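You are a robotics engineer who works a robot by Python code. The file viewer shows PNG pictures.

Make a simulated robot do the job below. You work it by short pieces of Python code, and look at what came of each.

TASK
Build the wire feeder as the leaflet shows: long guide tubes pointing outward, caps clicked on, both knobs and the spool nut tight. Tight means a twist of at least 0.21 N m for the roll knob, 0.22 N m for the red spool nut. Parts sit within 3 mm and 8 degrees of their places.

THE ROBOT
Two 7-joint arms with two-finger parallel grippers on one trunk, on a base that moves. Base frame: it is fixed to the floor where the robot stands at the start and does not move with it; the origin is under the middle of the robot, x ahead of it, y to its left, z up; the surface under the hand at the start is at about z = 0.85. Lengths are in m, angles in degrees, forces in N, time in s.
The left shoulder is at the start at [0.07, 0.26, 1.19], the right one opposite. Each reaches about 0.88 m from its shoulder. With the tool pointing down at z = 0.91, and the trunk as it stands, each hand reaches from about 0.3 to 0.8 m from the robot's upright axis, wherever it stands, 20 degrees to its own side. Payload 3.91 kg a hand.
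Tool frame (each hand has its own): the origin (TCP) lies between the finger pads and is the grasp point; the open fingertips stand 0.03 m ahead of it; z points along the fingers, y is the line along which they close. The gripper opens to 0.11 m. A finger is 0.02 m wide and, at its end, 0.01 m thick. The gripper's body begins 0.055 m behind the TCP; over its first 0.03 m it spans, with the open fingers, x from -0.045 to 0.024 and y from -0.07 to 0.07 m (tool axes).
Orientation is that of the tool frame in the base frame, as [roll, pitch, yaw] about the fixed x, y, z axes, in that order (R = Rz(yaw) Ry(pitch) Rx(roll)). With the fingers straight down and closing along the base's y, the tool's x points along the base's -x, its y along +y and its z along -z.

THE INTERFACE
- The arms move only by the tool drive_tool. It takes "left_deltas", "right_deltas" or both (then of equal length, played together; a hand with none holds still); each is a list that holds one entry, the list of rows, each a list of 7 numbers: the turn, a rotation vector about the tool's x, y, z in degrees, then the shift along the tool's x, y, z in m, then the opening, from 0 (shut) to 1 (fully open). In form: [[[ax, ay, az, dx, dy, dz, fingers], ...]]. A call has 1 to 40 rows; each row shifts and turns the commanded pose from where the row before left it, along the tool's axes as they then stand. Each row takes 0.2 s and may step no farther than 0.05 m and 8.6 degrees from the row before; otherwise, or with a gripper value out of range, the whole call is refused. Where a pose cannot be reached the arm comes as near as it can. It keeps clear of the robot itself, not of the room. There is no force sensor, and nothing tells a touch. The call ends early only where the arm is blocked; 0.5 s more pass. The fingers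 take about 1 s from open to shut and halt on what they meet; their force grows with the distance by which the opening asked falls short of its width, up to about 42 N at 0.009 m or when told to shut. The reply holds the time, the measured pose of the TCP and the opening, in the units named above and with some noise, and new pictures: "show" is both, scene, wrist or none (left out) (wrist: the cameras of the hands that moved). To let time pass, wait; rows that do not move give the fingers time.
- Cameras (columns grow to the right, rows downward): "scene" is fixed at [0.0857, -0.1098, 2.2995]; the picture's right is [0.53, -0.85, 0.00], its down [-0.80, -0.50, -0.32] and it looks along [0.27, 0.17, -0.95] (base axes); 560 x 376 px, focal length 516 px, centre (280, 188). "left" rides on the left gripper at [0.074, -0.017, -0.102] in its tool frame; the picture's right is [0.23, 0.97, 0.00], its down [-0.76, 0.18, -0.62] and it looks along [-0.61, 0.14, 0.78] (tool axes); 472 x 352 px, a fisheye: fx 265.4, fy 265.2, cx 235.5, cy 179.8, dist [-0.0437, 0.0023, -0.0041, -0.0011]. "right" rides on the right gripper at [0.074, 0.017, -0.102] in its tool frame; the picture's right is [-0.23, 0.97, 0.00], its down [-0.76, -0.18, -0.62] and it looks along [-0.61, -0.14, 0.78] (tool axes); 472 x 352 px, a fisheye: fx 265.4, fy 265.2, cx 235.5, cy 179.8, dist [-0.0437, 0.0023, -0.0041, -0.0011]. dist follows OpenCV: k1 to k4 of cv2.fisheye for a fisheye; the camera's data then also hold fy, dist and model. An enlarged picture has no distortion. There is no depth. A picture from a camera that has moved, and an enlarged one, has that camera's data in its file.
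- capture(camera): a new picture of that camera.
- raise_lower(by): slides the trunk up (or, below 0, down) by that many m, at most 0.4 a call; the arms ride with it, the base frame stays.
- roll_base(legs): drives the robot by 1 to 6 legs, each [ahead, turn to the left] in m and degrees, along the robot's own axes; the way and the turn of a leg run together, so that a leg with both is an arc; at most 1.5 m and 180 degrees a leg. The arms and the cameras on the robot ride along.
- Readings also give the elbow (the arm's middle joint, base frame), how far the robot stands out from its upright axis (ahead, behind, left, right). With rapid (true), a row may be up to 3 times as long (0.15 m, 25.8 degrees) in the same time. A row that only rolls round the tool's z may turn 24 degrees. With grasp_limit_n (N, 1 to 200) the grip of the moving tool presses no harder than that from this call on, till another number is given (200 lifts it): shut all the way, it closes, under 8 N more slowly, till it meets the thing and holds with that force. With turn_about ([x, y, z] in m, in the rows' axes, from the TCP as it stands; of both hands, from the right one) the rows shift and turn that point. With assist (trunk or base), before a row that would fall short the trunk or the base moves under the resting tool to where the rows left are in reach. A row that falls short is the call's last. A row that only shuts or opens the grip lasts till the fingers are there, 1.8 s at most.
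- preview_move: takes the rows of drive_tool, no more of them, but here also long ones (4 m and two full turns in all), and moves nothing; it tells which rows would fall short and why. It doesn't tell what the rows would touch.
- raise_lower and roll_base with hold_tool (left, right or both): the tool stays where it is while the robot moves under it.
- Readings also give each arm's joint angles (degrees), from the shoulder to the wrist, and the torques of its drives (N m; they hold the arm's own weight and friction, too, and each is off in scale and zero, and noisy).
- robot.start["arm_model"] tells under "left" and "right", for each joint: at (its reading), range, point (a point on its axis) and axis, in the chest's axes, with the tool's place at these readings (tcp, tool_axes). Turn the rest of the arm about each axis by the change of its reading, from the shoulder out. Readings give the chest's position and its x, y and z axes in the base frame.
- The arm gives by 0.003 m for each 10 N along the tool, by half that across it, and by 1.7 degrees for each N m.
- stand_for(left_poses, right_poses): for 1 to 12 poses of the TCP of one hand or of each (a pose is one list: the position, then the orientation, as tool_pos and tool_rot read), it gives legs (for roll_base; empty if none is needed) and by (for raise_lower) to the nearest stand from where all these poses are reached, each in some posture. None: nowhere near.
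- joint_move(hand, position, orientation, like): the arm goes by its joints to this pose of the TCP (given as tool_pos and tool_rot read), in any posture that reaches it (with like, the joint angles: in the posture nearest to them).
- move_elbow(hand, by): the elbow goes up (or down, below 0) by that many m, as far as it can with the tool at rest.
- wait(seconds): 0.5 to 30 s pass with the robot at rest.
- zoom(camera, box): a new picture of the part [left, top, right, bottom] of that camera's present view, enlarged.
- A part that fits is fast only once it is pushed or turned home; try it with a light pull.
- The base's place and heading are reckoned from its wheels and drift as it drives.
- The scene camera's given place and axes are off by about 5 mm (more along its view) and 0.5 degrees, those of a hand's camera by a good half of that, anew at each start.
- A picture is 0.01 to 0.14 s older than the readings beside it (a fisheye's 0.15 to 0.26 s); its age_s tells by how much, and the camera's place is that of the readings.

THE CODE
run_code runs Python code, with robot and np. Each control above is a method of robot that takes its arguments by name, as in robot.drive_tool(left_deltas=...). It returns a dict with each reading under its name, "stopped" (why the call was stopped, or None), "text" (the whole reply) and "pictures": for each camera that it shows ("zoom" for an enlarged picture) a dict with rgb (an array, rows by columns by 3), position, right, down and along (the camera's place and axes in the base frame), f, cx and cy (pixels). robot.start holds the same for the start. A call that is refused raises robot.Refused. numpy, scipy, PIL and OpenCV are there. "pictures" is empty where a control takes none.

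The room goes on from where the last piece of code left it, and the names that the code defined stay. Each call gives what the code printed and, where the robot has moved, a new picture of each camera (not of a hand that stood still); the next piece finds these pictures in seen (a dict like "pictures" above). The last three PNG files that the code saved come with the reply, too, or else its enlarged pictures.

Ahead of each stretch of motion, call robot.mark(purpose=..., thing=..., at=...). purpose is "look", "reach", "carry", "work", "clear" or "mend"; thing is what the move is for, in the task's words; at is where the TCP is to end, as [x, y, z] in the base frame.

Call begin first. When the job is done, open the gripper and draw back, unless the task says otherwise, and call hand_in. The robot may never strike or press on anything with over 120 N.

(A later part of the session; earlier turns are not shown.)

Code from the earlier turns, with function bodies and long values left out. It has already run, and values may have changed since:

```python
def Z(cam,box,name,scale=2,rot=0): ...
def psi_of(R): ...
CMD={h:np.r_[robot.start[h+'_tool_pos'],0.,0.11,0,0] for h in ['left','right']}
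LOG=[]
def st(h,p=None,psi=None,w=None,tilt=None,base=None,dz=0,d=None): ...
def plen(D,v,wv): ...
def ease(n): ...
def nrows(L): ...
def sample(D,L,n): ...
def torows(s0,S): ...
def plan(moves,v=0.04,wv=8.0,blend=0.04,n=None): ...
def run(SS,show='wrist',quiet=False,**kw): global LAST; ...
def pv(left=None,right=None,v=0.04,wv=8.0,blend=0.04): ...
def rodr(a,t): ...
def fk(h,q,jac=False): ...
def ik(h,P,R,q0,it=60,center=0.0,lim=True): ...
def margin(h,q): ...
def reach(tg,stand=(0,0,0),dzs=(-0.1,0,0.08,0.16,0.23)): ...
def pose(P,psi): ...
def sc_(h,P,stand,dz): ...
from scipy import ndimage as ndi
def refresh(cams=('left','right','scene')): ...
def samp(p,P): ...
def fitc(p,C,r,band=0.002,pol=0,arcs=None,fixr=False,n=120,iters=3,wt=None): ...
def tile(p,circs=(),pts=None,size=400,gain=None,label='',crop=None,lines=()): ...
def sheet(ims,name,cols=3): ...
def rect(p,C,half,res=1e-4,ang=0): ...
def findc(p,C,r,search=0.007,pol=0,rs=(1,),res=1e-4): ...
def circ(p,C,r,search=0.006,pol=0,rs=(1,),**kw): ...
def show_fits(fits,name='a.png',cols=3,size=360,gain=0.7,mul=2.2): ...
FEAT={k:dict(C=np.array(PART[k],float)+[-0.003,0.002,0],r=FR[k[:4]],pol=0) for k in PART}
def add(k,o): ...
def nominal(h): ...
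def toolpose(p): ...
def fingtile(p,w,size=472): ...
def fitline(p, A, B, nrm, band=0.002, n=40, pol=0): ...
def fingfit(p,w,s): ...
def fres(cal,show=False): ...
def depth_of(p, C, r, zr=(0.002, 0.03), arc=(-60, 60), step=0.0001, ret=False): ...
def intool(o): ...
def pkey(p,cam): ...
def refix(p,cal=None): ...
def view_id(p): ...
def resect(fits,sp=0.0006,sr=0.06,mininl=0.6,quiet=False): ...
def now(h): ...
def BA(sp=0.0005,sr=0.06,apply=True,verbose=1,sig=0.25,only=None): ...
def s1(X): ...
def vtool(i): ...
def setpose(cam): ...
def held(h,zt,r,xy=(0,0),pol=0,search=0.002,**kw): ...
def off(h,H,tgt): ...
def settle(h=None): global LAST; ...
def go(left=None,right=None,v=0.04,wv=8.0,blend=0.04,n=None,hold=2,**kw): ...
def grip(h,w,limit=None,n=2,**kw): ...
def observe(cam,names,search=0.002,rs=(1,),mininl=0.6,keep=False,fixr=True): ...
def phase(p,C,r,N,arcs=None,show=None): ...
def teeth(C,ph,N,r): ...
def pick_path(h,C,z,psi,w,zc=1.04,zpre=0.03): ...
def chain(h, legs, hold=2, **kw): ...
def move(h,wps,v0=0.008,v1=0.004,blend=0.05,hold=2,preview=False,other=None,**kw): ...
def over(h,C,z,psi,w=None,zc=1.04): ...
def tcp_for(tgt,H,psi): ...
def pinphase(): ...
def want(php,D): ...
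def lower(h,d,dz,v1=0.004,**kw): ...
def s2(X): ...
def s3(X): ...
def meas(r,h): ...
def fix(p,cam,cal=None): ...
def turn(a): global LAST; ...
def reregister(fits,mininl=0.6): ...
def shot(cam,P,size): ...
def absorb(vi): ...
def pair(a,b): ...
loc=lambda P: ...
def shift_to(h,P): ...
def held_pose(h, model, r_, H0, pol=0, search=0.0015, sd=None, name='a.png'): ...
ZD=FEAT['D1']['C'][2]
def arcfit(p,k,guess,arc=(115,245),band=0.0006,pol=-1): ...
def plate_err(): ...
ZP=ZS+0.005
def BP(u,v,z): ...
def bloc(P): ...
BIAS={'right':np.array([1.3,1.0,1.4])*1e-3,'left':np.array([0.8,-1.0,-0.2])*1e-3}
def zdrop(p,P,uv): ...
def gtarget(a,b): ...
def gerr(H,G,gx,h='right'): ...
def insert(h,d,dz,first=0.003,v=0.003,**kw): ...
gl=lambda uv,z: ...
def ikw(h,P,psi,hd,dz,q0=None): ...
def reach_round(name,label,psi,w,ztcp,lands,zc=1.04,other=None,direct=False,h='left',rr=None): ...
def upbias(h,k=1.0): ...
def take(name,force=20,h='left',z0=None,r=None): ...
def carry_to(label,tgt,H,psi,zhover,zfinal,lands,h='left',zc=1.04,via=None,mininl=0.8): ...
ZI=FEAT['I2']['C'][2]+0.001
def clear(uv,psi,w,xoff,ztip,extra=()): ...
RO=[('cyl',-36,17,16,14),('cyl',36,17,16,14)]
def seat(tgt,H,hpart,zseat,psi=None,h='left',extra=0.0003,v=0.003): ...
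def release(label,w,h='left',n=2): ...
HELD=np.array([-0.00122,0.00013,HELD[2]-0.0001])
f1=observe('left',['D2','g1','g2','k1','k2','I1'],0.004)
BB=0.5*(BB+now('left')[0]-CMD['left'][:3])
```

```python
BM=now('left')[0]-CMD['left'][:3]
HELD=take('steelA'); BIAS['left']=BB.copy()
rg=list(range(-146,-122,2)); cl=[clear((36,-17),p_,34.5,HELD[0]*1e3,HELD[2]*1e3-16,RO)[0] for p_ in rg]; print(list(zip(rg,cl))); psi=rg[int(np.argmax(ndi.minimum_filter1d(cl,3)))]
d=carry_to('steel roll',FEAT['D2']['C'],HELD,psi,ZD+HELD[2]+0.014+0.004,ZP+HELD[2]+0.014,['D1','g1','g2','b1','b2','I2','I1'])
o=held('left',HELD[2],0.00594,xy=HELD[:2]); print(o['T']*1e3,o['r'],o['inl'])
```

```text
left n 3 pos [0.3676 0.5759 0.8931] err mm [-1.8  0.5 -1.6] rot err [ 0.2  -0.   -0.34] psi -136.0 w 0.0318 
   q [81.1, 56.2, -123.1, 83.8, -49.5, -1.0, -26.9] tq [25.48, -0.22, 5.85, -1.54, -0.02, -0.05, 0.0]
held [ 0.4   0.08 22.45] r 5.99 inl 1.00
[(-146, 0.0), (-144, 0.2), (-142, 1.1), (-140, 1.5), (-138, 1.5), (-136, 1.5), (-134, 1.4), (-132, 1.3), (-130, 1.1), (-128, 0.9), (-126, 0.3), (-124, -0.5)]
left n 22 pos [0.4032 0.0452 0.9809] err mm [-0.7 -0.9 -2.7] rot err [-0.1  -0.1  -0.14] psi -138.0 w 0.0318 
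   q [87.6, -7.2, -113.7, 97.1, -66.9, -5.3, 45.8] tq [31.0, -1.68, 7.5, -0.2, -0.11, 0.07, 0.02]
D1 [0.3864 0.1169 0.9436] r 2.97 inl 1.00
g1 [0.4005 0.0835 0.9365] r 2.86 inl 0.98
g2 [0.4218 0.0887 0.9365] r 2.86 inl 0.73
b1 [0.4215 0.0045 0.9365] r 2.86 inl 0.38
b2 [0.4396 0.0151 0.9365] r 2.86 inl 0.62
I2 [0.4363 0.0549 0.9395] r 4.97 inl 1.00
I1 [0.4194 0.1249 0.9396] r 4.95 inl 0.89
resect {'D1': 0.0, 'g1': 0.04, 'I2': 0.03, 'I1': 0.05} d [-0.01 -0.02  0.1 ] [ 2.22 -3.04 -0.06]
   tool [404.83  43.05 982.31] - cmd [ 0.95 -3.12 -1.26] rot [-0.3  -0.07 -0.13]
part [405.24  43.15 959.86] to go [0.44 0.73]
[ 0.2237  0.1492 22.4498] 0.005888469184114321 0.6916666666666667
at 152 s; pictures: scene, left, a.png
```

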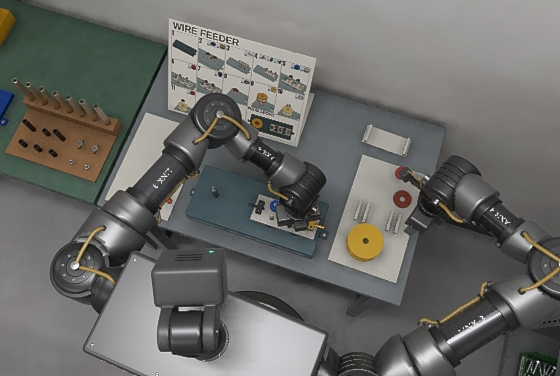

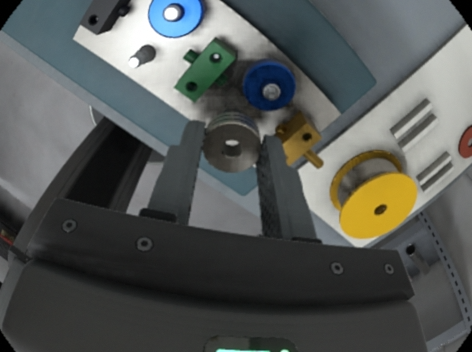

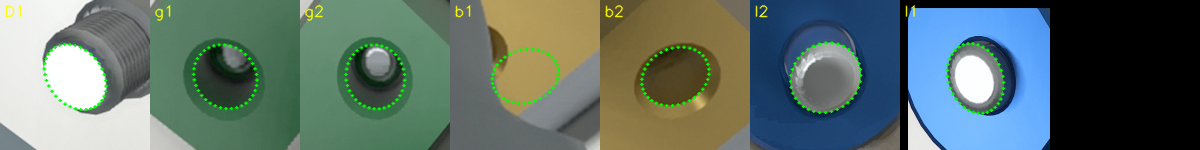

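```python
HELD=np.array([0.0003,0.0001,HELD[2]])
r=seat(FEAT['D2']['C'],HELD,0.014,ZP,-137)
f1=observe('left',['D1','D2','g1','g2','I2','I1'],0.004); resect(f1,sp=0.001,mininl=0.8); d=off('left',HELD,FEAT['D2']['C'])
Z('left',[160,70,310,200],'c.png')
```

```text
left n 8 pos [0.4042 0.046  0.9537] err mm [-0.2 -1.1 -1. ] rot err [-0.2  -0.2  -0.04] psi -137.0 w 0.0312 
   q [85.6, -7.7, -116.6, 94.5, -64.1, -6.3, 44.8] tq [30.69, -1.41, 6.12, -1.1, -0.99, -0.28, 0.01]
resect {'D1': 0.03, 'g1': 0.04, 'g2': 0.02, 'I2': 0.01, 'I1': 0.08} d [ 0.   -0.03  0.05] [ 1.77 -0.39  0.69]
   tool [405.3   43.75 954.49] - cmd [ 0.9  -3.35 -0.17] rot [-0.23 -0.26 -0.09]
part [405.58  43.75 932.04] to go [0.1  0.13]
at 154 s; pictures: scene, left, c.png
```

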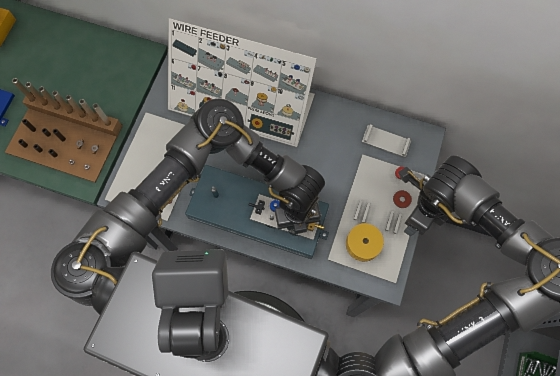

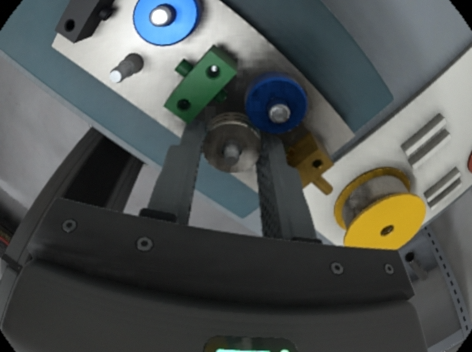

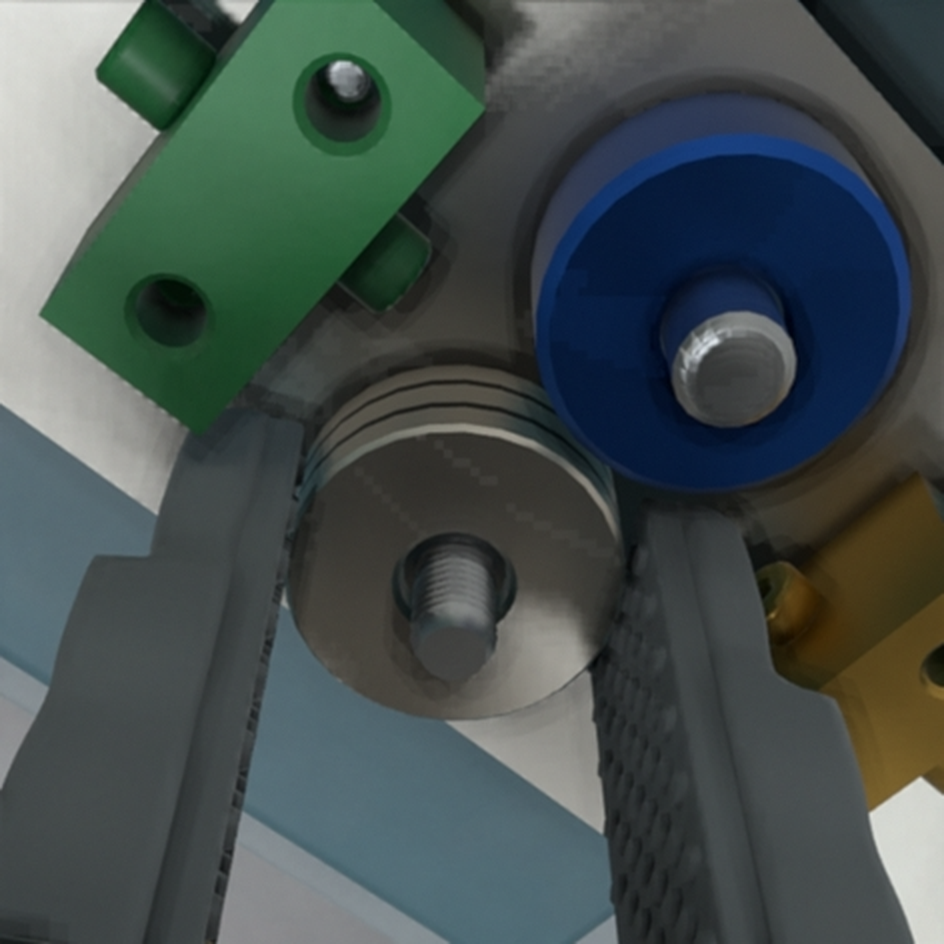

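```python
BB=np.array([1.2,-2.8,-0.3])*1e-3
release('steel roll',0.0345,n=3)
f1=observe('left',['D1','D2','g1','g2','I2','I1'],0.004); resect(f1,sp=0.001,mininl=0.8)
def height_at(h,xy,z0,r,arcs=None,band=0.0008,pol=0,fixr=False):
    C=np.r_[xy[:2],z0]; p=shot(h,C,r+0.004); o=fitc(p,C,r,band,arcs=arcs,pol=pol,fixr=fixr); cam=np.array(p['position']); dr=o['C']-cam; dr/=-dr[2]
    k=np.dot((np.array(xy[:2])-o['C'][:2]),dr[:2])/np.dot(dr[:2],dr[:2]); P=o['C']+k*dr
    print('z %.2f'%(P[2]*1e3),'side %.2f'%(np.linalg.norm(P[:2]-xy[:2])*1e3),'r %.2f inl %.2f'%(o['r']*1e3,o['inl'])); o['z']=P[2]; return o
o=height_at('left',FEAT['D2']['C'],ZP+0.014,0.0152,arcs=[(-50,50),(130,230)]); o2=height_at('left',FEAT['I2']['C'],ZP+0.014,0.015)
show_fits({'steel':o,'blue':o2},'a.png',cols=2,size=450)
```

```text
left n 3 pos [0.4047 0.0474 0.9533] err mm [ 0.3  0.3 -1.4] rot err [ 0.1  -0.4  -0.04] psi -137.0 w 0.0361 
   q [85.5, -7.7, -116.6, 94.4, -64.2, -6.2, 44.6] tq [30.78, -1.89, 7.14, -0.25, -0.18, -0.08, 0.03]
resect {'D1': 0.2, 'g1': 0.3, 'g2': 0.22, 'I2': 0.27, 'I1': 0.07} d [-0.08 -0.03  0.02] [ 1.14 -1.27  1.11]
   tool [405.97  45.33 954.38] - cmd [ 1.57 -1.77 -0.27] rot [-0.23 -0.39 -0.07]
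z 931.41 side 0.27 r 15.83 inl 0.87
z 932.02 side 0.08 r 15.09 inl 0.53
steel [0.4054 0.0439 0.9312] r 15.83 inl 0.87
blue [0.4385 0.0515 0.9312] r 15.09 inl 0.53
at 155 s; pictures: scene, left, a.png
```

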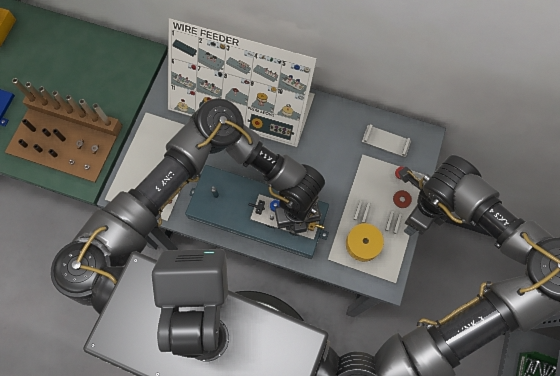

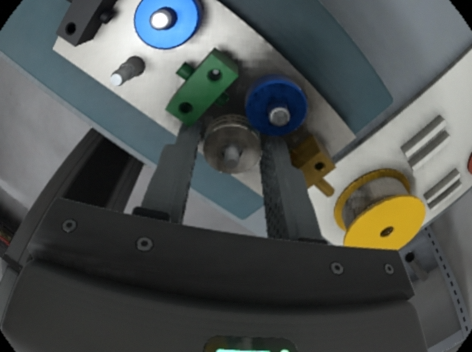

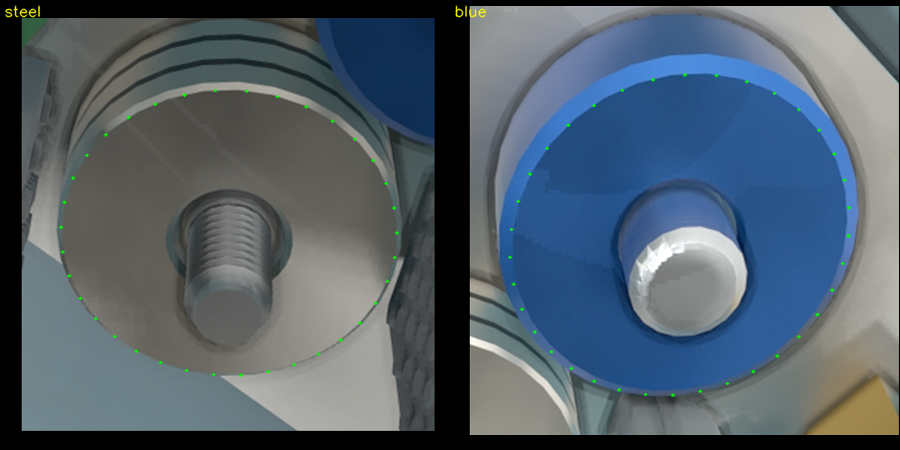

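```python
BIAS['left']=np.array([0.6,-2.0,-1.1])*1e-3
t=reach_round('steelB','second steel roll',-30,0.045,0.8936,['knobA','capA','knobB','capB'])
```

```text
left n 24 pos [0.3934 0.4809 0.8932] err mm [-1.2  1.5 -1.5] rot err [0.2  0.   0.06] psi -30.0 w 0.0444 
   q [79.0, 48.7, -118.3, 91.2, -53.6, -7.8, 91.8] tq [26.94, 0.01, 6.15, -0.19, -0.07, -0.02, 0.02]
steelB [0.394  0.4799 0.8711] r 5.96 inl 0.78
knobA [0.4869 0.4697 0.8826] r 4.30 inl 0.46
capA [0.4231 0.4438 0.869 ] r 8.98 inl 0.62
capB [0.2846 0.4067 0.8689] r 8.99 inl 0.74
resect {'steelB': 0.01, 'capB': 0.06} d [-0.01 -0.02 -0.04] [ 0.66 -2.19  0.75]
   tool [395.77 477.82 892.92] - cmd [ 1.17 -1.6  -1.78] rot [ 0.19 -0.03  0.03]
part in tool [ 0.31 -0.56 21.79]
at 160 s; pictures: scene, left, a.png
```

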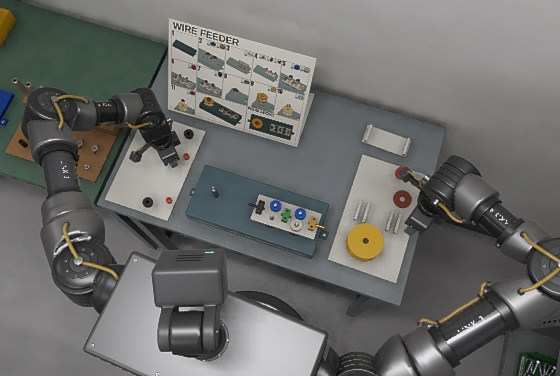

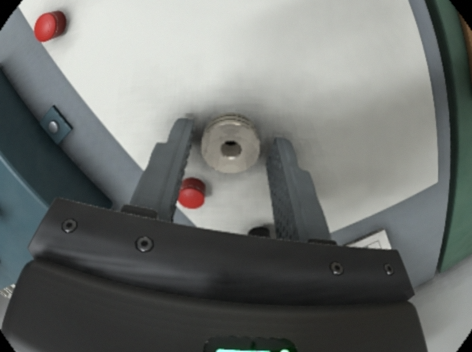

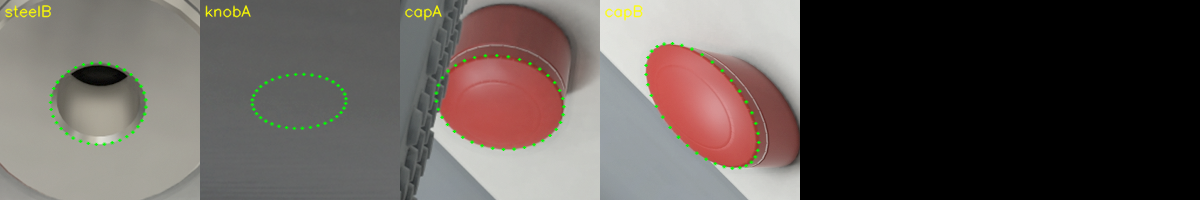

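```python
BM=now('left')[0]-CMD['left'][:3]
HELD=take('steelB'); BIAS['left']=BB.copy()
t,Rt=now('left'); C=t+Rt.apply(HELD); p=shot('left',C,0.02); o2=fitc(p,C,0.0158,0.0005,arcs=[(-50,50),(130,230)]); print('flat',intool(o2)*1e3,o2['r'],o2['inl'])
RO=[('cyl',-36,17,16.3,14),('cyl',36,17,16.3,14)]
rg=list(range(-26,-6,2)); cl=[clear((-36,-17),p_,35,HELD[0]*1e3,HELD[2]*1e3-16,RO)[0] for p_ in rg]; print(list(zip(rg,cl))); psi=rg[int(np.argmax(ndi.minimum_filter1d(cl,3)))]
d=carry_to('second steel roll',FEAT['D1']['C'],HELD,psi,ZD+HELD[2]+0.014+0.004,ZP+HELD[2]+0.014,['D2','g1','g2','k1','k2','I2','I1'])
o=held('left',HELD[2],0.00594,xy=HELD[:2]); print(o['T']*1e3,o['r'],o['inl'])
```

```text
left n 3 pos [0.3931 0.481  0.8927] err mm [-1.5  1.6 -2. ] rot err [0.2  0.1  0.06] psi -30.0 w 0.0319 
   q [78.9, 48.7, -118.2, 91.2, -53.7, -7.8, 91.7] tq [28.3, 0.0, 6.28, -0.01, -0.06, -0.01, 0.02]
held [-0.36  0.1  21.79] r 5.99 inl 0.78
flat [-0.3812  0.1556 21.7881] 0.01583611011563942 0.9558823529411765
[(-26, 0.2), (-24, 0.5), (-22, 0.6), (-20, 0.8), (-18, 0.9), (-16, 1.0), (-14, 1.0), (-12, 1.1), (-10, 0.7), (-8, 0.0)]
left n 19 pos [0.3874 0.1157 0.9834] err mm [ 0.2 -0.9 -0.3] rot err [0.2  0.2  0.16] psi -14.0 w 0.0319 
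   q [86.1, 4.1, -111.6, 107.7, -70.1, -10.2, 168.5] tq [31.16, -1.73, 7.35, 0.51, -0.03, 0.01, 0.01]
D2 [0.4044 0.0461 0.9436] r 2.96 inl 1.00
g1 [0.4012 0.0785 0.9365] r 2.86 inl 0.33
g2 [0.4254 0.0853 0.9365] r 2.86 inl 0.33
k1 [0.3834 0.1548 0.9365] r 2.86 inl 0.86
k2 [0.4045 0.1602 0.9365] r 2.86 inl 1.00
I2 [0.4374 0.054  0.9395] r 4.97 inl 0.72
I1 [0.4201 0.1236 0.9396] r 4.95 inl 0.68
resect {'D2': 0.01, 'k1': 0.07, 'k2': 0.07} d [-0.03 -0.   -0.04] [ 0.44 -1.36  1.27]
   tool [389.5  113.97 983.43] - cmd [ 2.37 -2.57 -0.23] rot [0.19 0.13 0.06]
part [389.8  113.92 961.64] to go [-1.1  -0.17]
[-0.3722  0.0892 21.7884] 0.005980362107037909 1.0
at 166 s; pictures: scene, left, a.png
```

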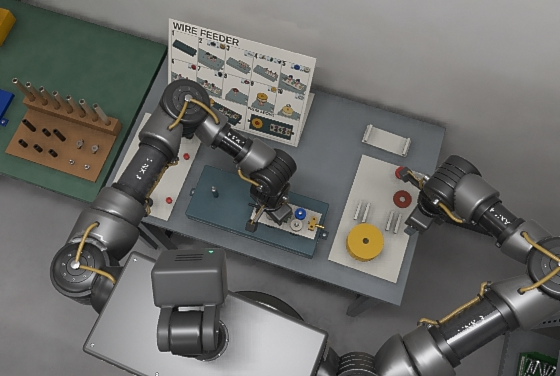

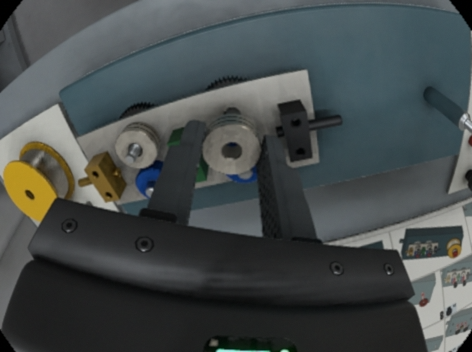

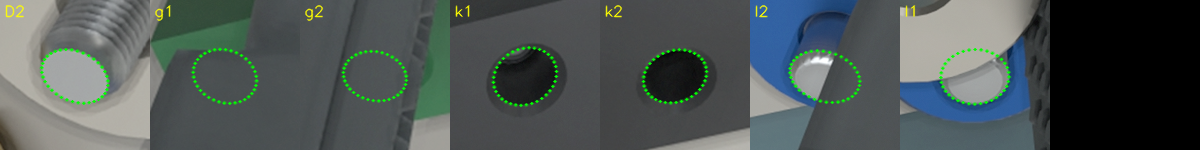

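```python
r=seat(FEAT['D1']['C'],HELD,0.014,ZP,-15,extra=0.0)
f1=observe('left',['D1','D2','k1','k2','I1'],0.004); resect(f1,sp=0.001,mininl=0.8); d=off('left',HELD,FEAT['D1']['C'])
Z('left',[160,70,310,200],'c.png')
```

```text
left n 8 pos [0.387 0.115 0.952] err mm [ 1.  -1.4 -1.3] rot err [ 0.1   0.2  -0.24] psi -15.0 w 0.0319 
   q [83.3, 3.5, -114.5, 104.5, -67.3, -12.4, 165.1] tq [30.5, -2.5, 7.01, 0.34, -0.23, 0.13, 0.03]
resect {'D1': 0.18, 'D2': 0.13, 'k1': 0.19, 'k2': 0.09, 'I1': 0.18} d [0.04 0.02 0.13] [ 1.38 -1.6   1.3 ]
   tool [388.37 113.98 953.46] - cmd [ 2.42 -2.41  0.19] rot [ 0.03  0.26 -0.2 ]
part [388.65 114.   931.67] to go [ 0.05 -0.25]
at 168 s; pictures: scene, left, c.png
```

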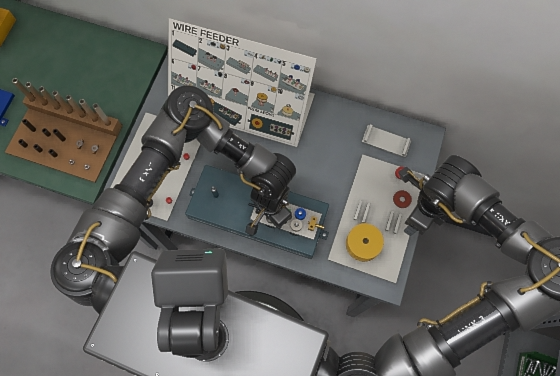

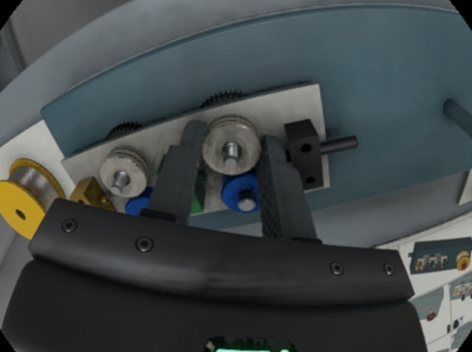

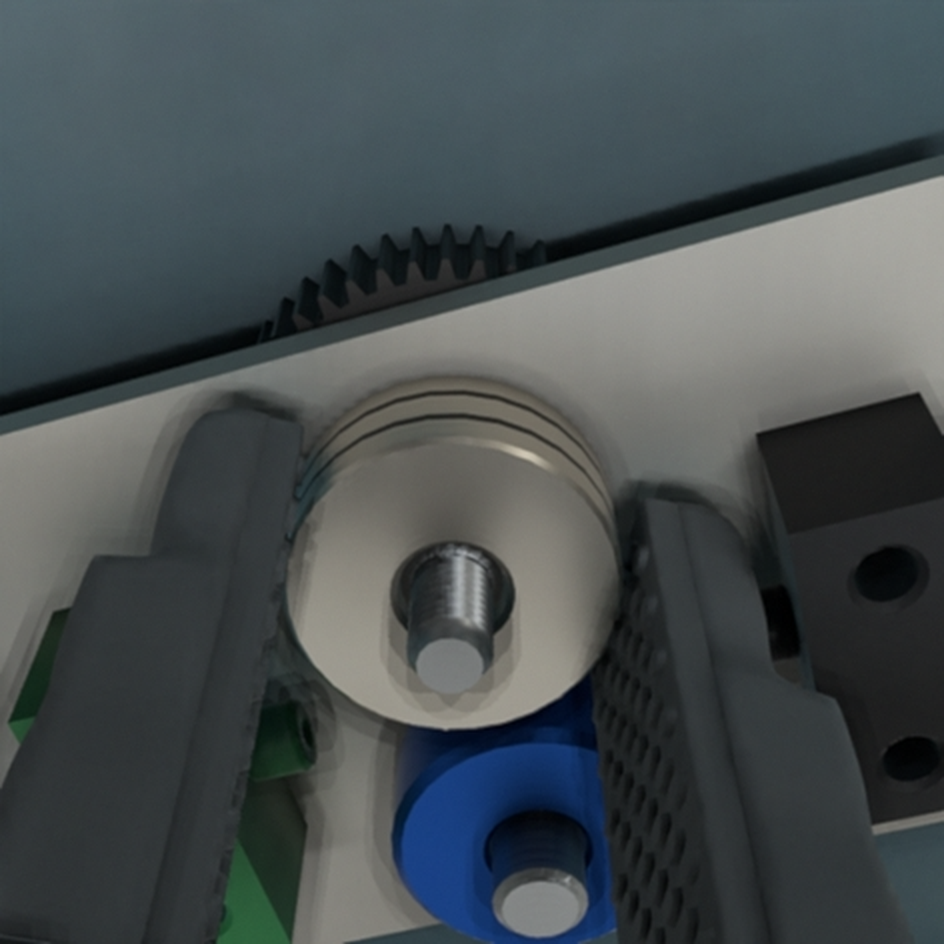

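```python
release('second steel roll',0.0352,n=3)
f1=observe('left',['D1','D2','I1'],0.004); resect(f1,sp=0.001,mininl=0.8)
o=height_at('left',FEAT['D1']['C'],ZP+0.014,0.0158,arcs=[(-50,50),(130,230)])
fk_=observe('left',['k1','k2'],0.001)
for k,o in fk_.items():
    print(k,bloc(o['C']),bloc(FEAT[k]['C']),o['inl'])
BB=np.array([1.6,-2.5,-0.2])*1e-3; BIAS['left']=np.array([1.0,-1.8,-1.4])*1e-3
t=reach_round('capA','red cap',-60,0.034,0.857+0.0325,['knobA','knobB','capB'])
```

```text
left n 3 pos [0.3872 0.1152 0.9517] err mm [ 1.2 -1.2 -1.6] rot err [ 0.1   0.3  -0.24] psi -15.0 w 0.0355 
   q [83.3, 3.6, -114.5, 104.4, -67.3, -12.4, 165.0] tq [29.92, -2.5, 6.94, 0.36, -0.06, 0.01, 0.02]
resect {'D1': 0.05, 'D2': 0.02, 'I1': 0.03} d [-0.01 -0.02  0.04] [ 1.9  -1.51  0.56]
   tool [389.15 114.14 952.48] - cmd [ 3.19 -2.25 -0.78] rot [ 0.12  0.26 -0.14]
z 931.12 side 0.34 r 16.13 inl 0.94
k1 [-76.72 -10.38 936.55] [-75.8  -11.67 936.55] 1.0
k2 [-76.66  11.57 936.55] [-75.85  10.3  936.55] 0.9333333333333333
left n 18 pos [0.4227 0.4428 0.8895] err mm [-0.6 -0.2 -1.4] rot err [ 0.    0.   -0.24] psi -60.0 w 0.0345 
   q [80.9, 41.0, -122.7, 88.6, -51.1, -6.0, 67.8] tq [29.51, -0.24, 5.94, -0.55, 0.02, 0.0, -0.04]
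capA [0.4216 0.4436 0.869 ] r 8.98 inl 0.82
knobA [0.4812 0.4751 0.8826] r 4.30 inl 1.00
capB [0.2824 0.406  0.8689] r 8.99 inl 0.59
resect {'capA': 0.09, 'knobA': 0.02} d [-0.01 -0.03 -0.03] [ 2.42 -2.24  0.42]
   tool [424.87 439.78 889.22] - cmd [ 1.56 -3.25 -1.68] rot [-0.05  0.01 -0.27]
part in tool [ 1.53  0.22 20.27]
at 173 s; pictures: scene, left, a.png
```

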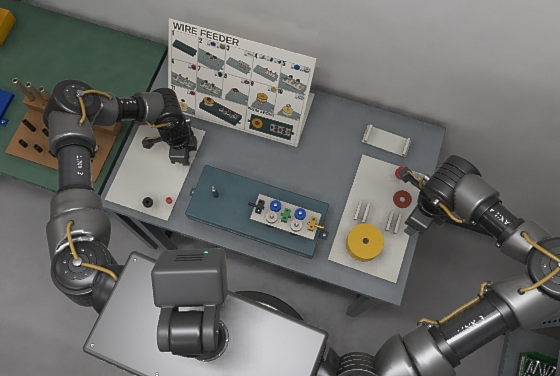

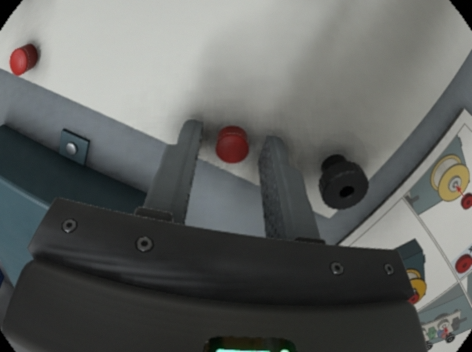

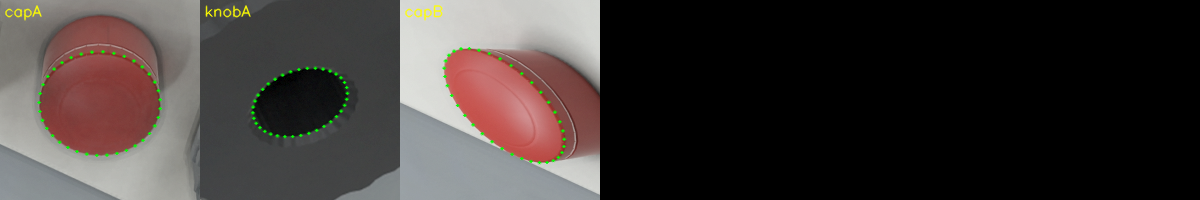

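```python
for k,o in fk_.items(): FEAT[k]['C']=o['C'].copy()
BM=now('left')[0]-CMD['left'][:3]; z0=now('left')[0][2]
def capfit(h,C,name='a.png'):
    p=shot(h,np.array(C)-[0,0,0.005],0.016)
    a=fitc(p,C,0.009,0.0012,arcs=[(125,235)],fixr=True,pol=-1,wt=[1,-0.5,-0.5]); b=fitc(p,np.array(C)-[0,0,0.0115],0.009,0.0012,arcs=[(-50,50)],fixr=True,pol=-1,wt=[1,-0.5,-0.5])
    sheet([tile(p,[(a['C'],0.009),(b['C'],0.009)],size=600,gain=0.7,crop=(np.array(C)-[0,0,0.005],0.016))],name,1); print('cap rim',np.round(intool(a)*1e3,2),a['inl'],'foot',np.round(intool(b)*1e3,2),b['inl']); return a,b
a,b=capfit('left',FEAT['capA']['C'],'b.png')
r=grip('left',0.0,40,n=3); t,Rt=now('left')
a,b=capfit('left',t+Rt.apply([0.0015,0,z0-FEAT['capA']['C'][2]]))
```

```text
cap rim [ 1.44  0.15 20.27] 1.0 foot [ 1.35  0.16 31.77] 1.0
left n 3 pos [0.4227 0.443  0.8892] err mm [-0.6 -0.  -1.7] rot err [ 0.    0.   -0.24] psi -60.0 w 0.017 
   q [80.8, 41.0, -122.7, 88.5, -51.1, -6.0, 67.7] tq [30.12, -0.99, 6.03, -0.6, -0.09, 0.03, 0.01]
cap rim [-0.03  0.14 20.27] 1.0 foot [ 0.01  0.14 31.77] 1.0
at 174 s; pictures: scene, left, b.png, a.png
```

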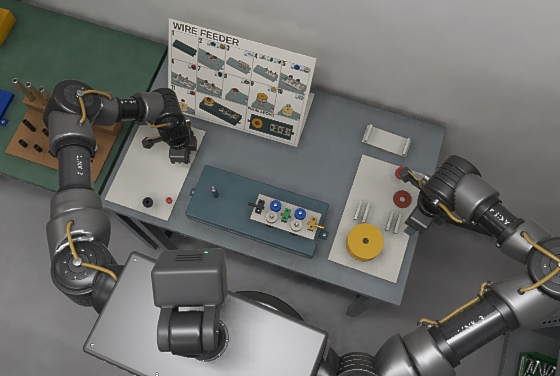

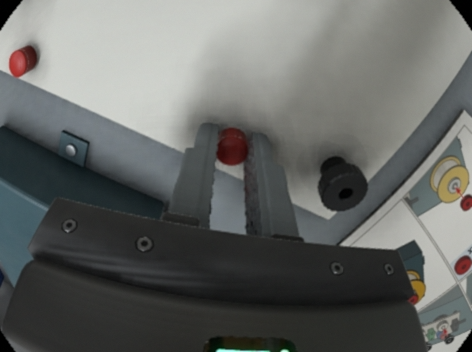

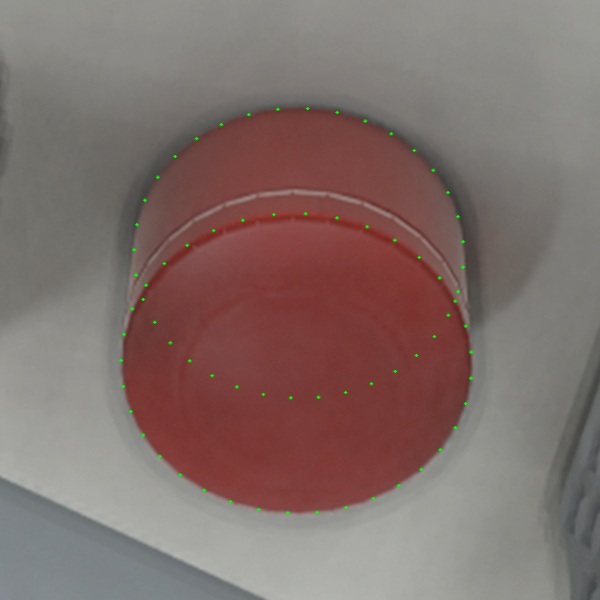

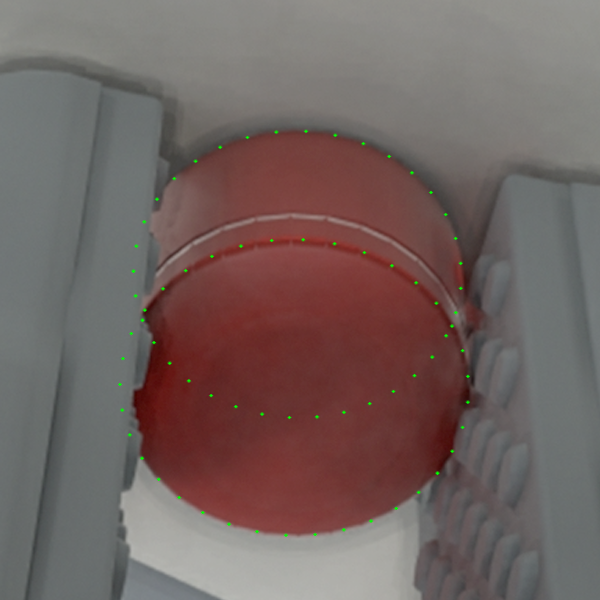

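```python
HELD=(intool(a)+intool(b)-[0,0,0.0115])/2; BIAS['left']=BB.copy()
d=carry_to('red cap',FEAT['I2']['C'],HELD,-60,ZI+HELD[2]+0.0118+0.003,ZP+0.014+HELD[2]+0.012,['D1','D2','I1','g1','g2'])
t,Rt=now('left'); a,b=capfit('left',t+Rt.apply(HELD),'b.png')
```

```text
left n 20 pos [0.438  0.0532 0.9743] err mm [ 1.1 -1.1 -1.4] rot err [ 0.    0.   -0.24] psi -60.0 w 0.017 
   q [87.1, -6.5, -113.5, 89.7, -66.8, -2.8, 116.4] tq [31.39, -2.18, 7.08, -0.6, -0.05, -0.06, 0.03]
D2 [0.4044 0.0458 0.9436] r 2.96 inl 0.85
I1 [0.4203 0.1231 0.9396] r 4.95 inl 0.95
g1 [0.4018 0.0824 0.9365] r 2.86 inl 0.80
g2 [0.423  0.0875 0.9365] r 2.86 inl 0.93
resect {'D2': 0.22, 'I1': 0.21, 'g1': 0.25, 'g2': 0.18} d [0.03 0.01 0.09] [ 0.98 -1.73  1.13]
   tool [439.64  51.03 974.77] - cmd [ 2.68 -3.27 -0.97] rot [-0.15  0.08 -0.26]
part [439.8   51.14 954.51] to go [-1.11  0.72]
cap rim [-0.06  0.19 20.27] 0.9459459459459459 foot [ 0.01  0.14 31.77] 1.0
at 178 s; pictures: scene, left, a.png, b.png
```

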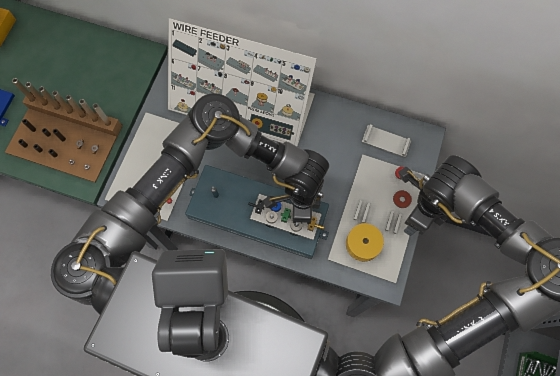

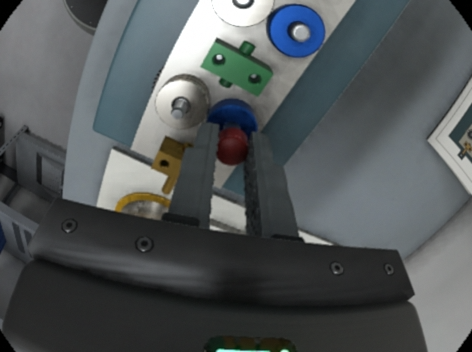

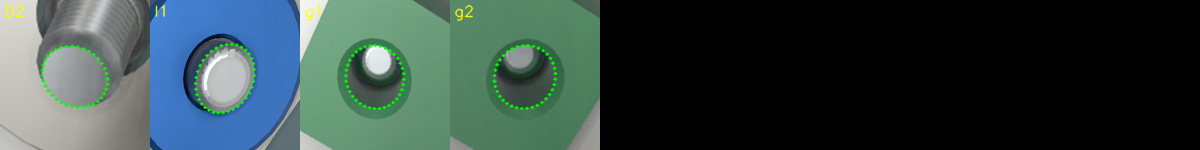

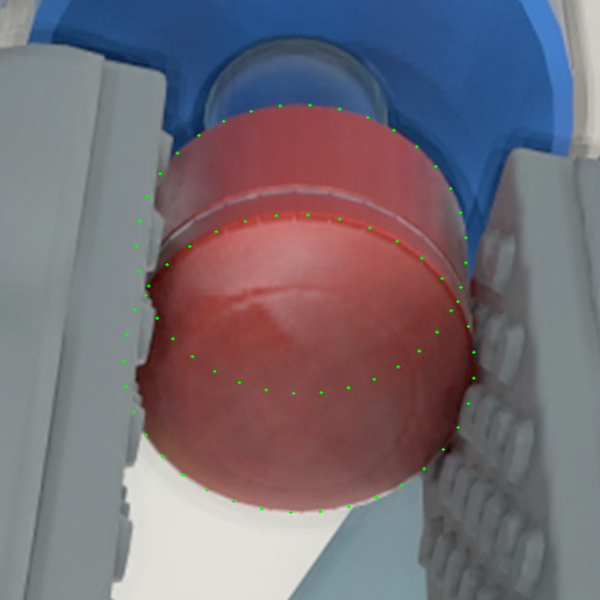

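```python
resect({k:f for k,f in observe('left',['D2','I1'],0.003).items()},sp=0.001,mininl=0.7)
for k,o in observe('left',['g1','g2'],0.001).items():
    print(k,bloc(o['C']),bloc(FEAT[k]['C']),o['inl']); FEAT[k]['C']=o['C'].copy()
d=off('left',HELD,FEAT['I2']['C']); t,Rt=now('left')
r=go(left=[st('left',d=d*1.15,dz=-(t[2]-HELD[2]-0.0118-ZI)+0.0004)],n=2)
f1=observe('left',['D2','I1','g1','g2'],0.003); resect(f1,sp=0.001,mininl=0.7); d=off('left',HELD,FEAT['I2']['C'])
```

```text
resect {'D2': 0.03, 'I1': 0.03} d [-0.03 -0.    0.06] [ 1.08 -1.37  1.07]
   tool [439.75  51.25 974.78] - cmd [ 2.78 -3.05 -0.96] rot [-0.13  0.01 -0.24]
g1 [ -0.46 -10.81 936.55] [ -0.1  -11.13 936.55] 0.8
g2 [ -0.43  11.17 936.55] [ -0.18  10.85 936.55] 0.9166666666666666
part [439.91  51.34 954.52] to go [-1.22  0.52]
left n 4 pos [0.4372 0.0552 0.9728] err mm [ 1.7  0.3 -1.1] rot err [ 0.    0.   -0.24] psi -60.0 w 0.017 
   q [86.9, -6.4, -113.5, 90.0, -66.8, -3.1, 116.6] tq [31.14, -1.93, 7.06, -0.79, -0.11, 0.05, 0.0]
resect {'D2': 0.02, 'I1': 0.02, 'g1': 0.01, 'g2': 0.01} d [-0.02 -0.01  0.04] [ 1.95 -1.93  0.06]
   tool [438.49  51.95 973.29] - cmd [ 2.93 -2.95 -0.61] rot [-0.03 -0.02 -0.24]
part [438.63  52.01 953.02] to go [ 0.06 -0.15]
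at 179 s; pictures: scene, 737_zoom.png, 738_zoom.png, 739_zoom.png
```

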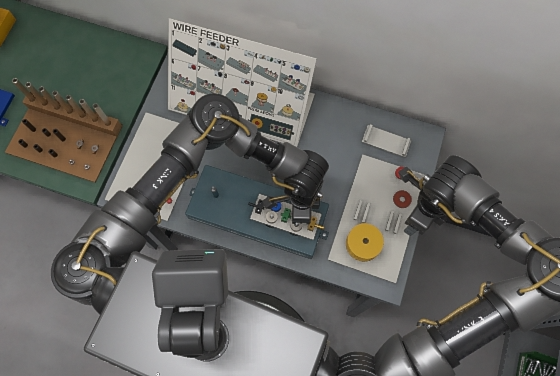

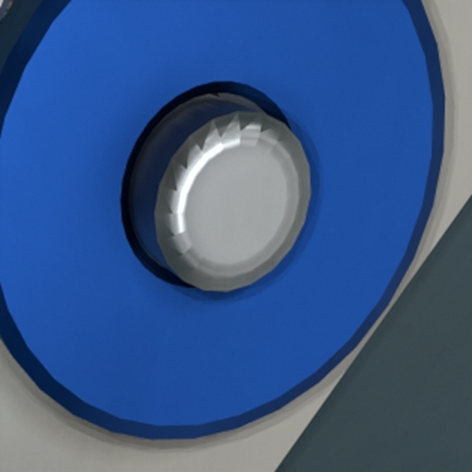

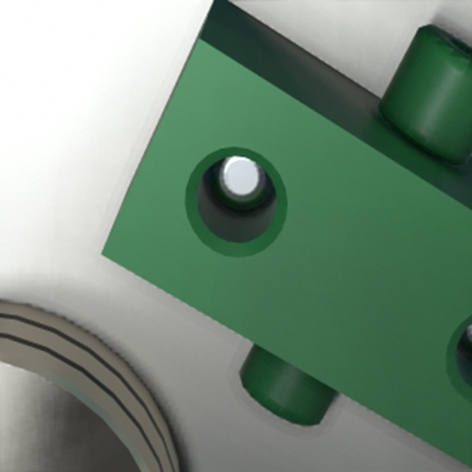

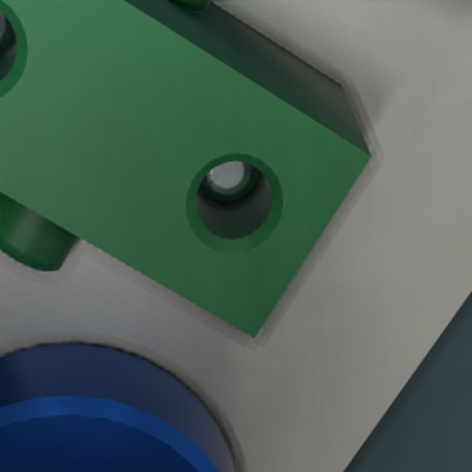

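```python
def capstate(lands,tgt):
    f1=observe('left',lands,0.004); t,Rt=resect(f1,sp=0.0015,mininl=0.7)
    a,b=capfit('left',t+Rt.apply(HELD),'b.png')
    for o,nm in((a,'rim'),(b,'foot')):
        cam=np.array(o['p']['position']); dr=o['C']-cam; dr/=-dr[2]; k=np.dot((tgt[:2]-o['C'][:2]),dr[:2])/np.dot(dr[:2],dr[:2]); print('  ',nm,'z by hand %.2f'%(o['C'][2]*1e3),'z if on the axis %.2f'%((o['C']+k*dr)[2]*1e3))
robot.mark(purpose='work',thing='red cap',at=[float(FEAT['I2']['C'][0]),float(FEAT['I2']['C'][1]),0.9635])
r=go(left=[st('left',dz=-0.0127)],n=5)
capstate(['D2','I1','g1','g2'],FEAT['I2']['C'])
```

```text
left n 7 pos [0.4353 0.0543 0.9642] err mm [-0.2 -0.6  3. ] rot err [-0.1  -0.1  -0.34] psi -60.0 w 0.017 
   q [85.8, -6.5, -114.1, 89.0, -66.3, -4.0, 116.0] tq [25.21, -2.3, 4.65, 0.27, -0.3, 0.42, 0.01]
resect {'I1': 0.01, 'g1': 0.01, 'g2': 0.01} d [-0.01 -0.   -0.01] [ 0.65 -2.5  -0.01]
   tool [438.46  51.7  964.01] - cmd [ 2.9  -3.2   2.81] rot [-0.23 -0.19 -0.36]
cap rim [-0.07  0.17 20.27] 1.0 foot [ 0.04  0.13 31.77] 1.0
   rim z by hand 943.74 z if on the axis 943.98
   foot z by hand 932.24 z if on the axis 932.38
at 181 s; pictures: scene, left, b.png
```

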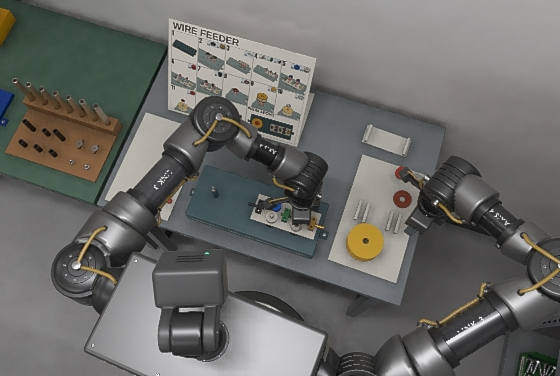

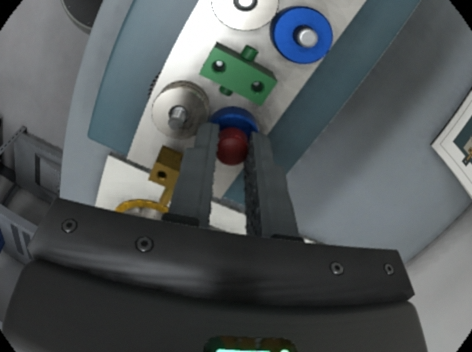

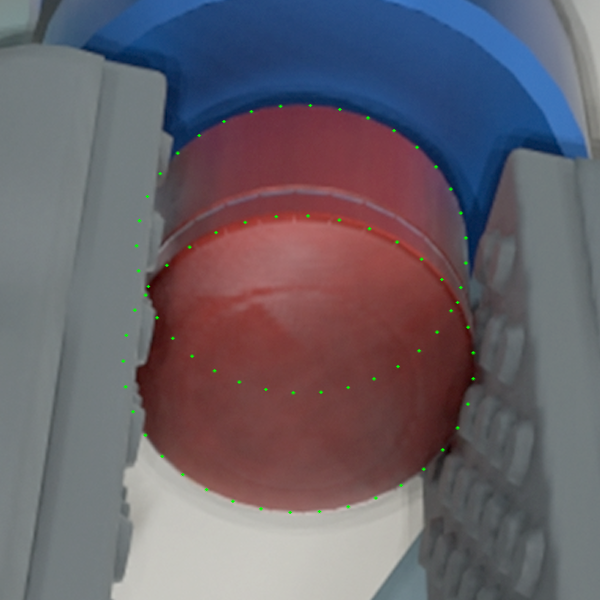

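```python
r=go(left=[st('left',dz=-0.005)],n=3)
capstate(['D2','I1','g1','g2'],FEAT['I2']['C'])
```

```text
left n 5 pos [0.4373 0.0538 0.9628] err mm [ 1.8 -1.1  6.6] rot err [-0.2  -0.4  -0.34] psi -60.0 w 0.017 
   q [85.7, -6.5, -114.1, 88.8, -66.1, -4.2, 115.8] tq [18.95, -1.74, 2.31, 0.82, -0.44, 0.59, -0.01]
resect {'I1': 0.0, 'g1': 0.01, 'g2': 0.01} d [-0.01  0.   -0.01] [-0.28 -2.39 -0.58]
   tool [438.72  51.35 963.12] - cmd [ 3.16 -3.55  6.92] rot [-0.35 -0.31 -0.36]
cap rim [-0.06  0.17 20.27] 1.0 foot [ 0.08  0.13 31.77] 1.0
   rim z by hand 942.86 z if on the axis 943.83
   foot z by hand 931.36 z if on the axis 932.30
at 182 s; pictures: scene, b.png
```

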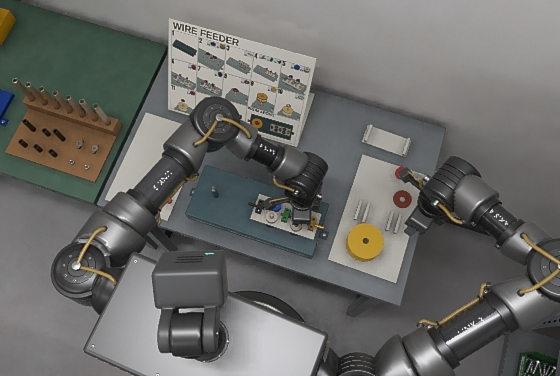

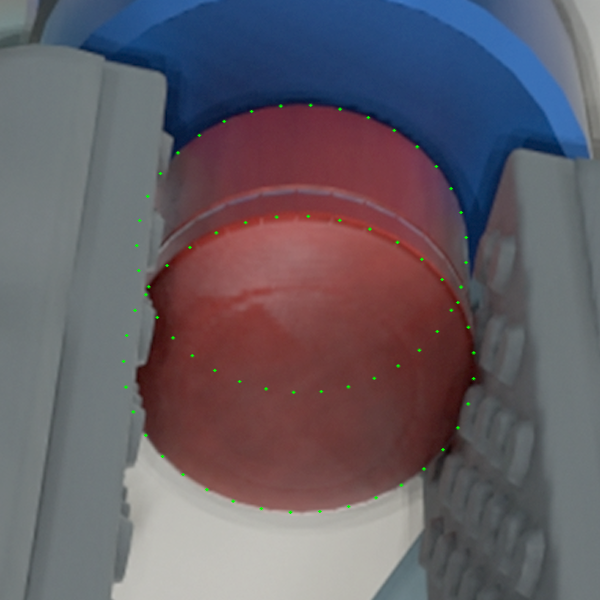

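```python
r=go(left=[st('left',dz=0.0095)],n=3)
capstate(['D2','I1','g1','g2'],FEAT['I2']['C'])
```

```text
left n 5 pos [0.4374 0.0538 0.9628] err mm [ 1.9 -1.1 -2.9] rot err [-0.   -0.2  -0.24] psi -60.0 w 0.017 
   q [86.0, -6.6, -114.9, 89.0, -65.3, -3.7, 116.0] tq [31.89, -1.74, 6.52, -0.36, -1.54, 0.4, -0.06]
resect {'D2': 0.01, 'I1': 0.01, 'g1': 0.0, 'g2': 0.01} d [ 0.   -0.01 -0.01] [ 1.73 -1.07  0.16]
   tool [438.94  51.4  963.04] - cmd [ 3.38 -3.5  -2.66] rot [-0.06 -0.29 -0.33]
cap rim [-0.05  0.15 20.27] 1.0 foot [ 0.11  0.16 31.77] 1.0
   rim z by hand 942.78 z if on the axis 943.85
   foot z by hand 931.28 z if on the axis 932.30
at 183 s; pictures: scene, b.png
```

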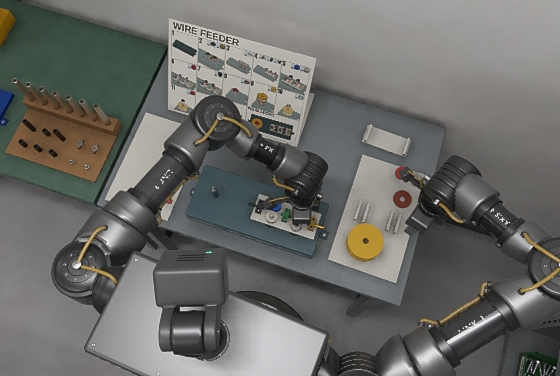

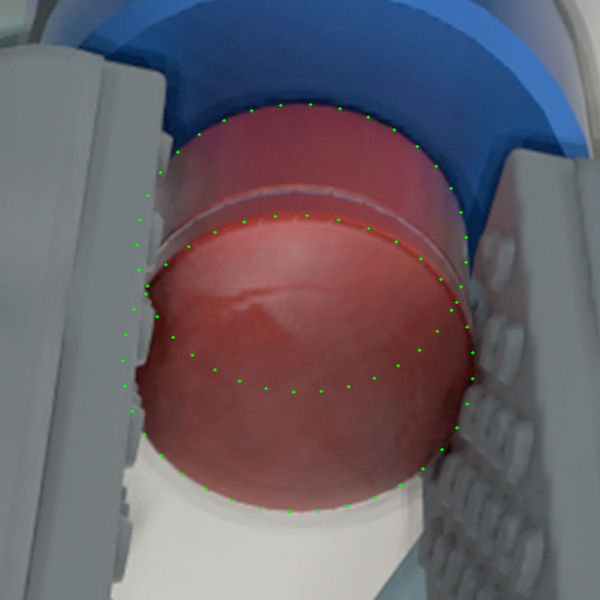

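```python
r=go(left=[st('left',dz=0.002)],n=1)
capstate(['D2','I1','g1','g2'],FEAT['I2']['C'])
```

```text
left n 3 pos [0.4362 0.054  0.9662] err mm [ 0.7 -0.9 -1.5] rot err [ 0.    0.   -0.14] psi -60.0 w 0.017 
   q [86.3, -6.6, -114.6, 89.3, -65.6, -3.4, 116.2] tq [31.55, -2.09, 6.61, -0.37, -1.02, 0.37, 0.01]
resect {'D2': 0.01, 'I1': 0.03, 'g1': 0.01, 'g2': 0.02} d [-0.01 -0.    0.04] [ 0.83 -1.56  0.04]
   tool [438.41  51.77 966.57] - cmd [ 2.85 -3.13 -1.13] rot [-0.09 -0.17 -0.26]
cap rim [-0.04  0.15 20.27] 1.0 foot [ 0.09  0.15 31.77] 1.0
   rim z by hand 946.31 z if on the axis 946.33
   foot z by hand 934.81 z if on the axis 934.69
at 184 s; pictures: scene, left, b.png
```

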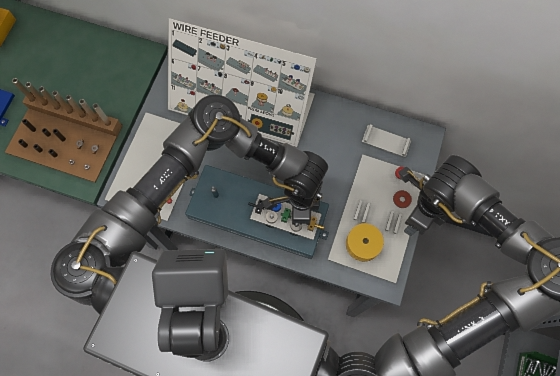

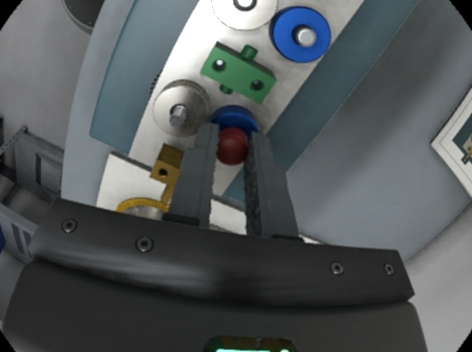

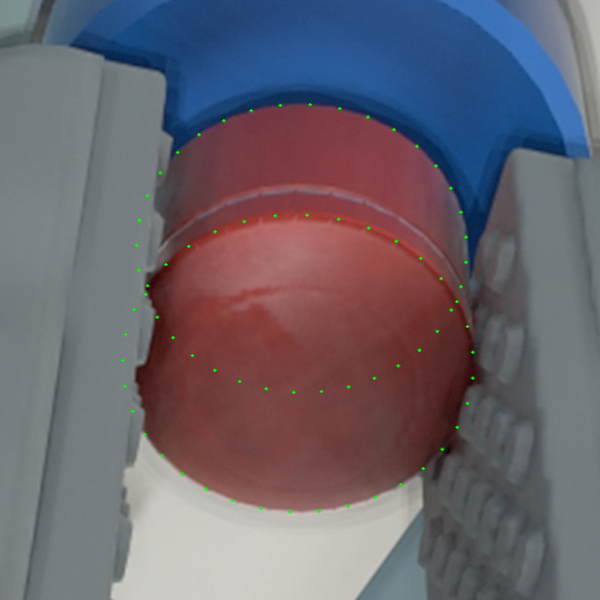

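```python
def wrench(h,r,base,hd=None,moment=0.15):
    q=np.array(r[h+'_joint angles']); p,R,J=fk(h,q,True); dt=np.array(r[h+'_joint torques'])-base
    sg=np.array([.6,.45,.35,.4,.08,.06,.04]); S=np.diag([1,1,1,1,1,1.]); tip=R[:,2]*0.025
    Jt=J.copy(); Jt[:3]=J[:3]+np.cross(J[3:].T,tip).T
    A=np.vstack([Jt.T/sg[:,None],np.c_[np.zeros((2,3)),np.eye(2)/moment,np.zeros((2,1))]]); w,res,_,_=np.linalg.lstsq(A,np.r_[dt/sg,0,0],rcond=None)
    return np.round(w,2)   # force and moment that the hand puts on the part, chest axes
base=np.mean([LOG[-6][1]['left_joint torques'],LOG[-5][1]['left_joint torques']],0)
for c,r_,_ in LOG[-6:]: print(np.round(c['left'][2]*1e3,1),wrench('left',r_,base))
```

```text
975.7 [ 0.06 -0.16 -0.    0.01 -0.03  0.01]
973.9 [-0.06  0.16  0.   -0.01  0.03 -0.01]
961.2 [ -2.44   0.69 -11.14   0.04  -0.1   -0.01]
956.2 [ -3.47   1.1  -23.29   0.02  -0.16  -0.03]
965.7 [-1.83  4.56  4.82  0.13 -0.08 -0.08]
967.7 [-1.7   2.95  2.98  0.1  -0.06 -0.01]
at 184 s; pictures: none, as the robot has not moved
```

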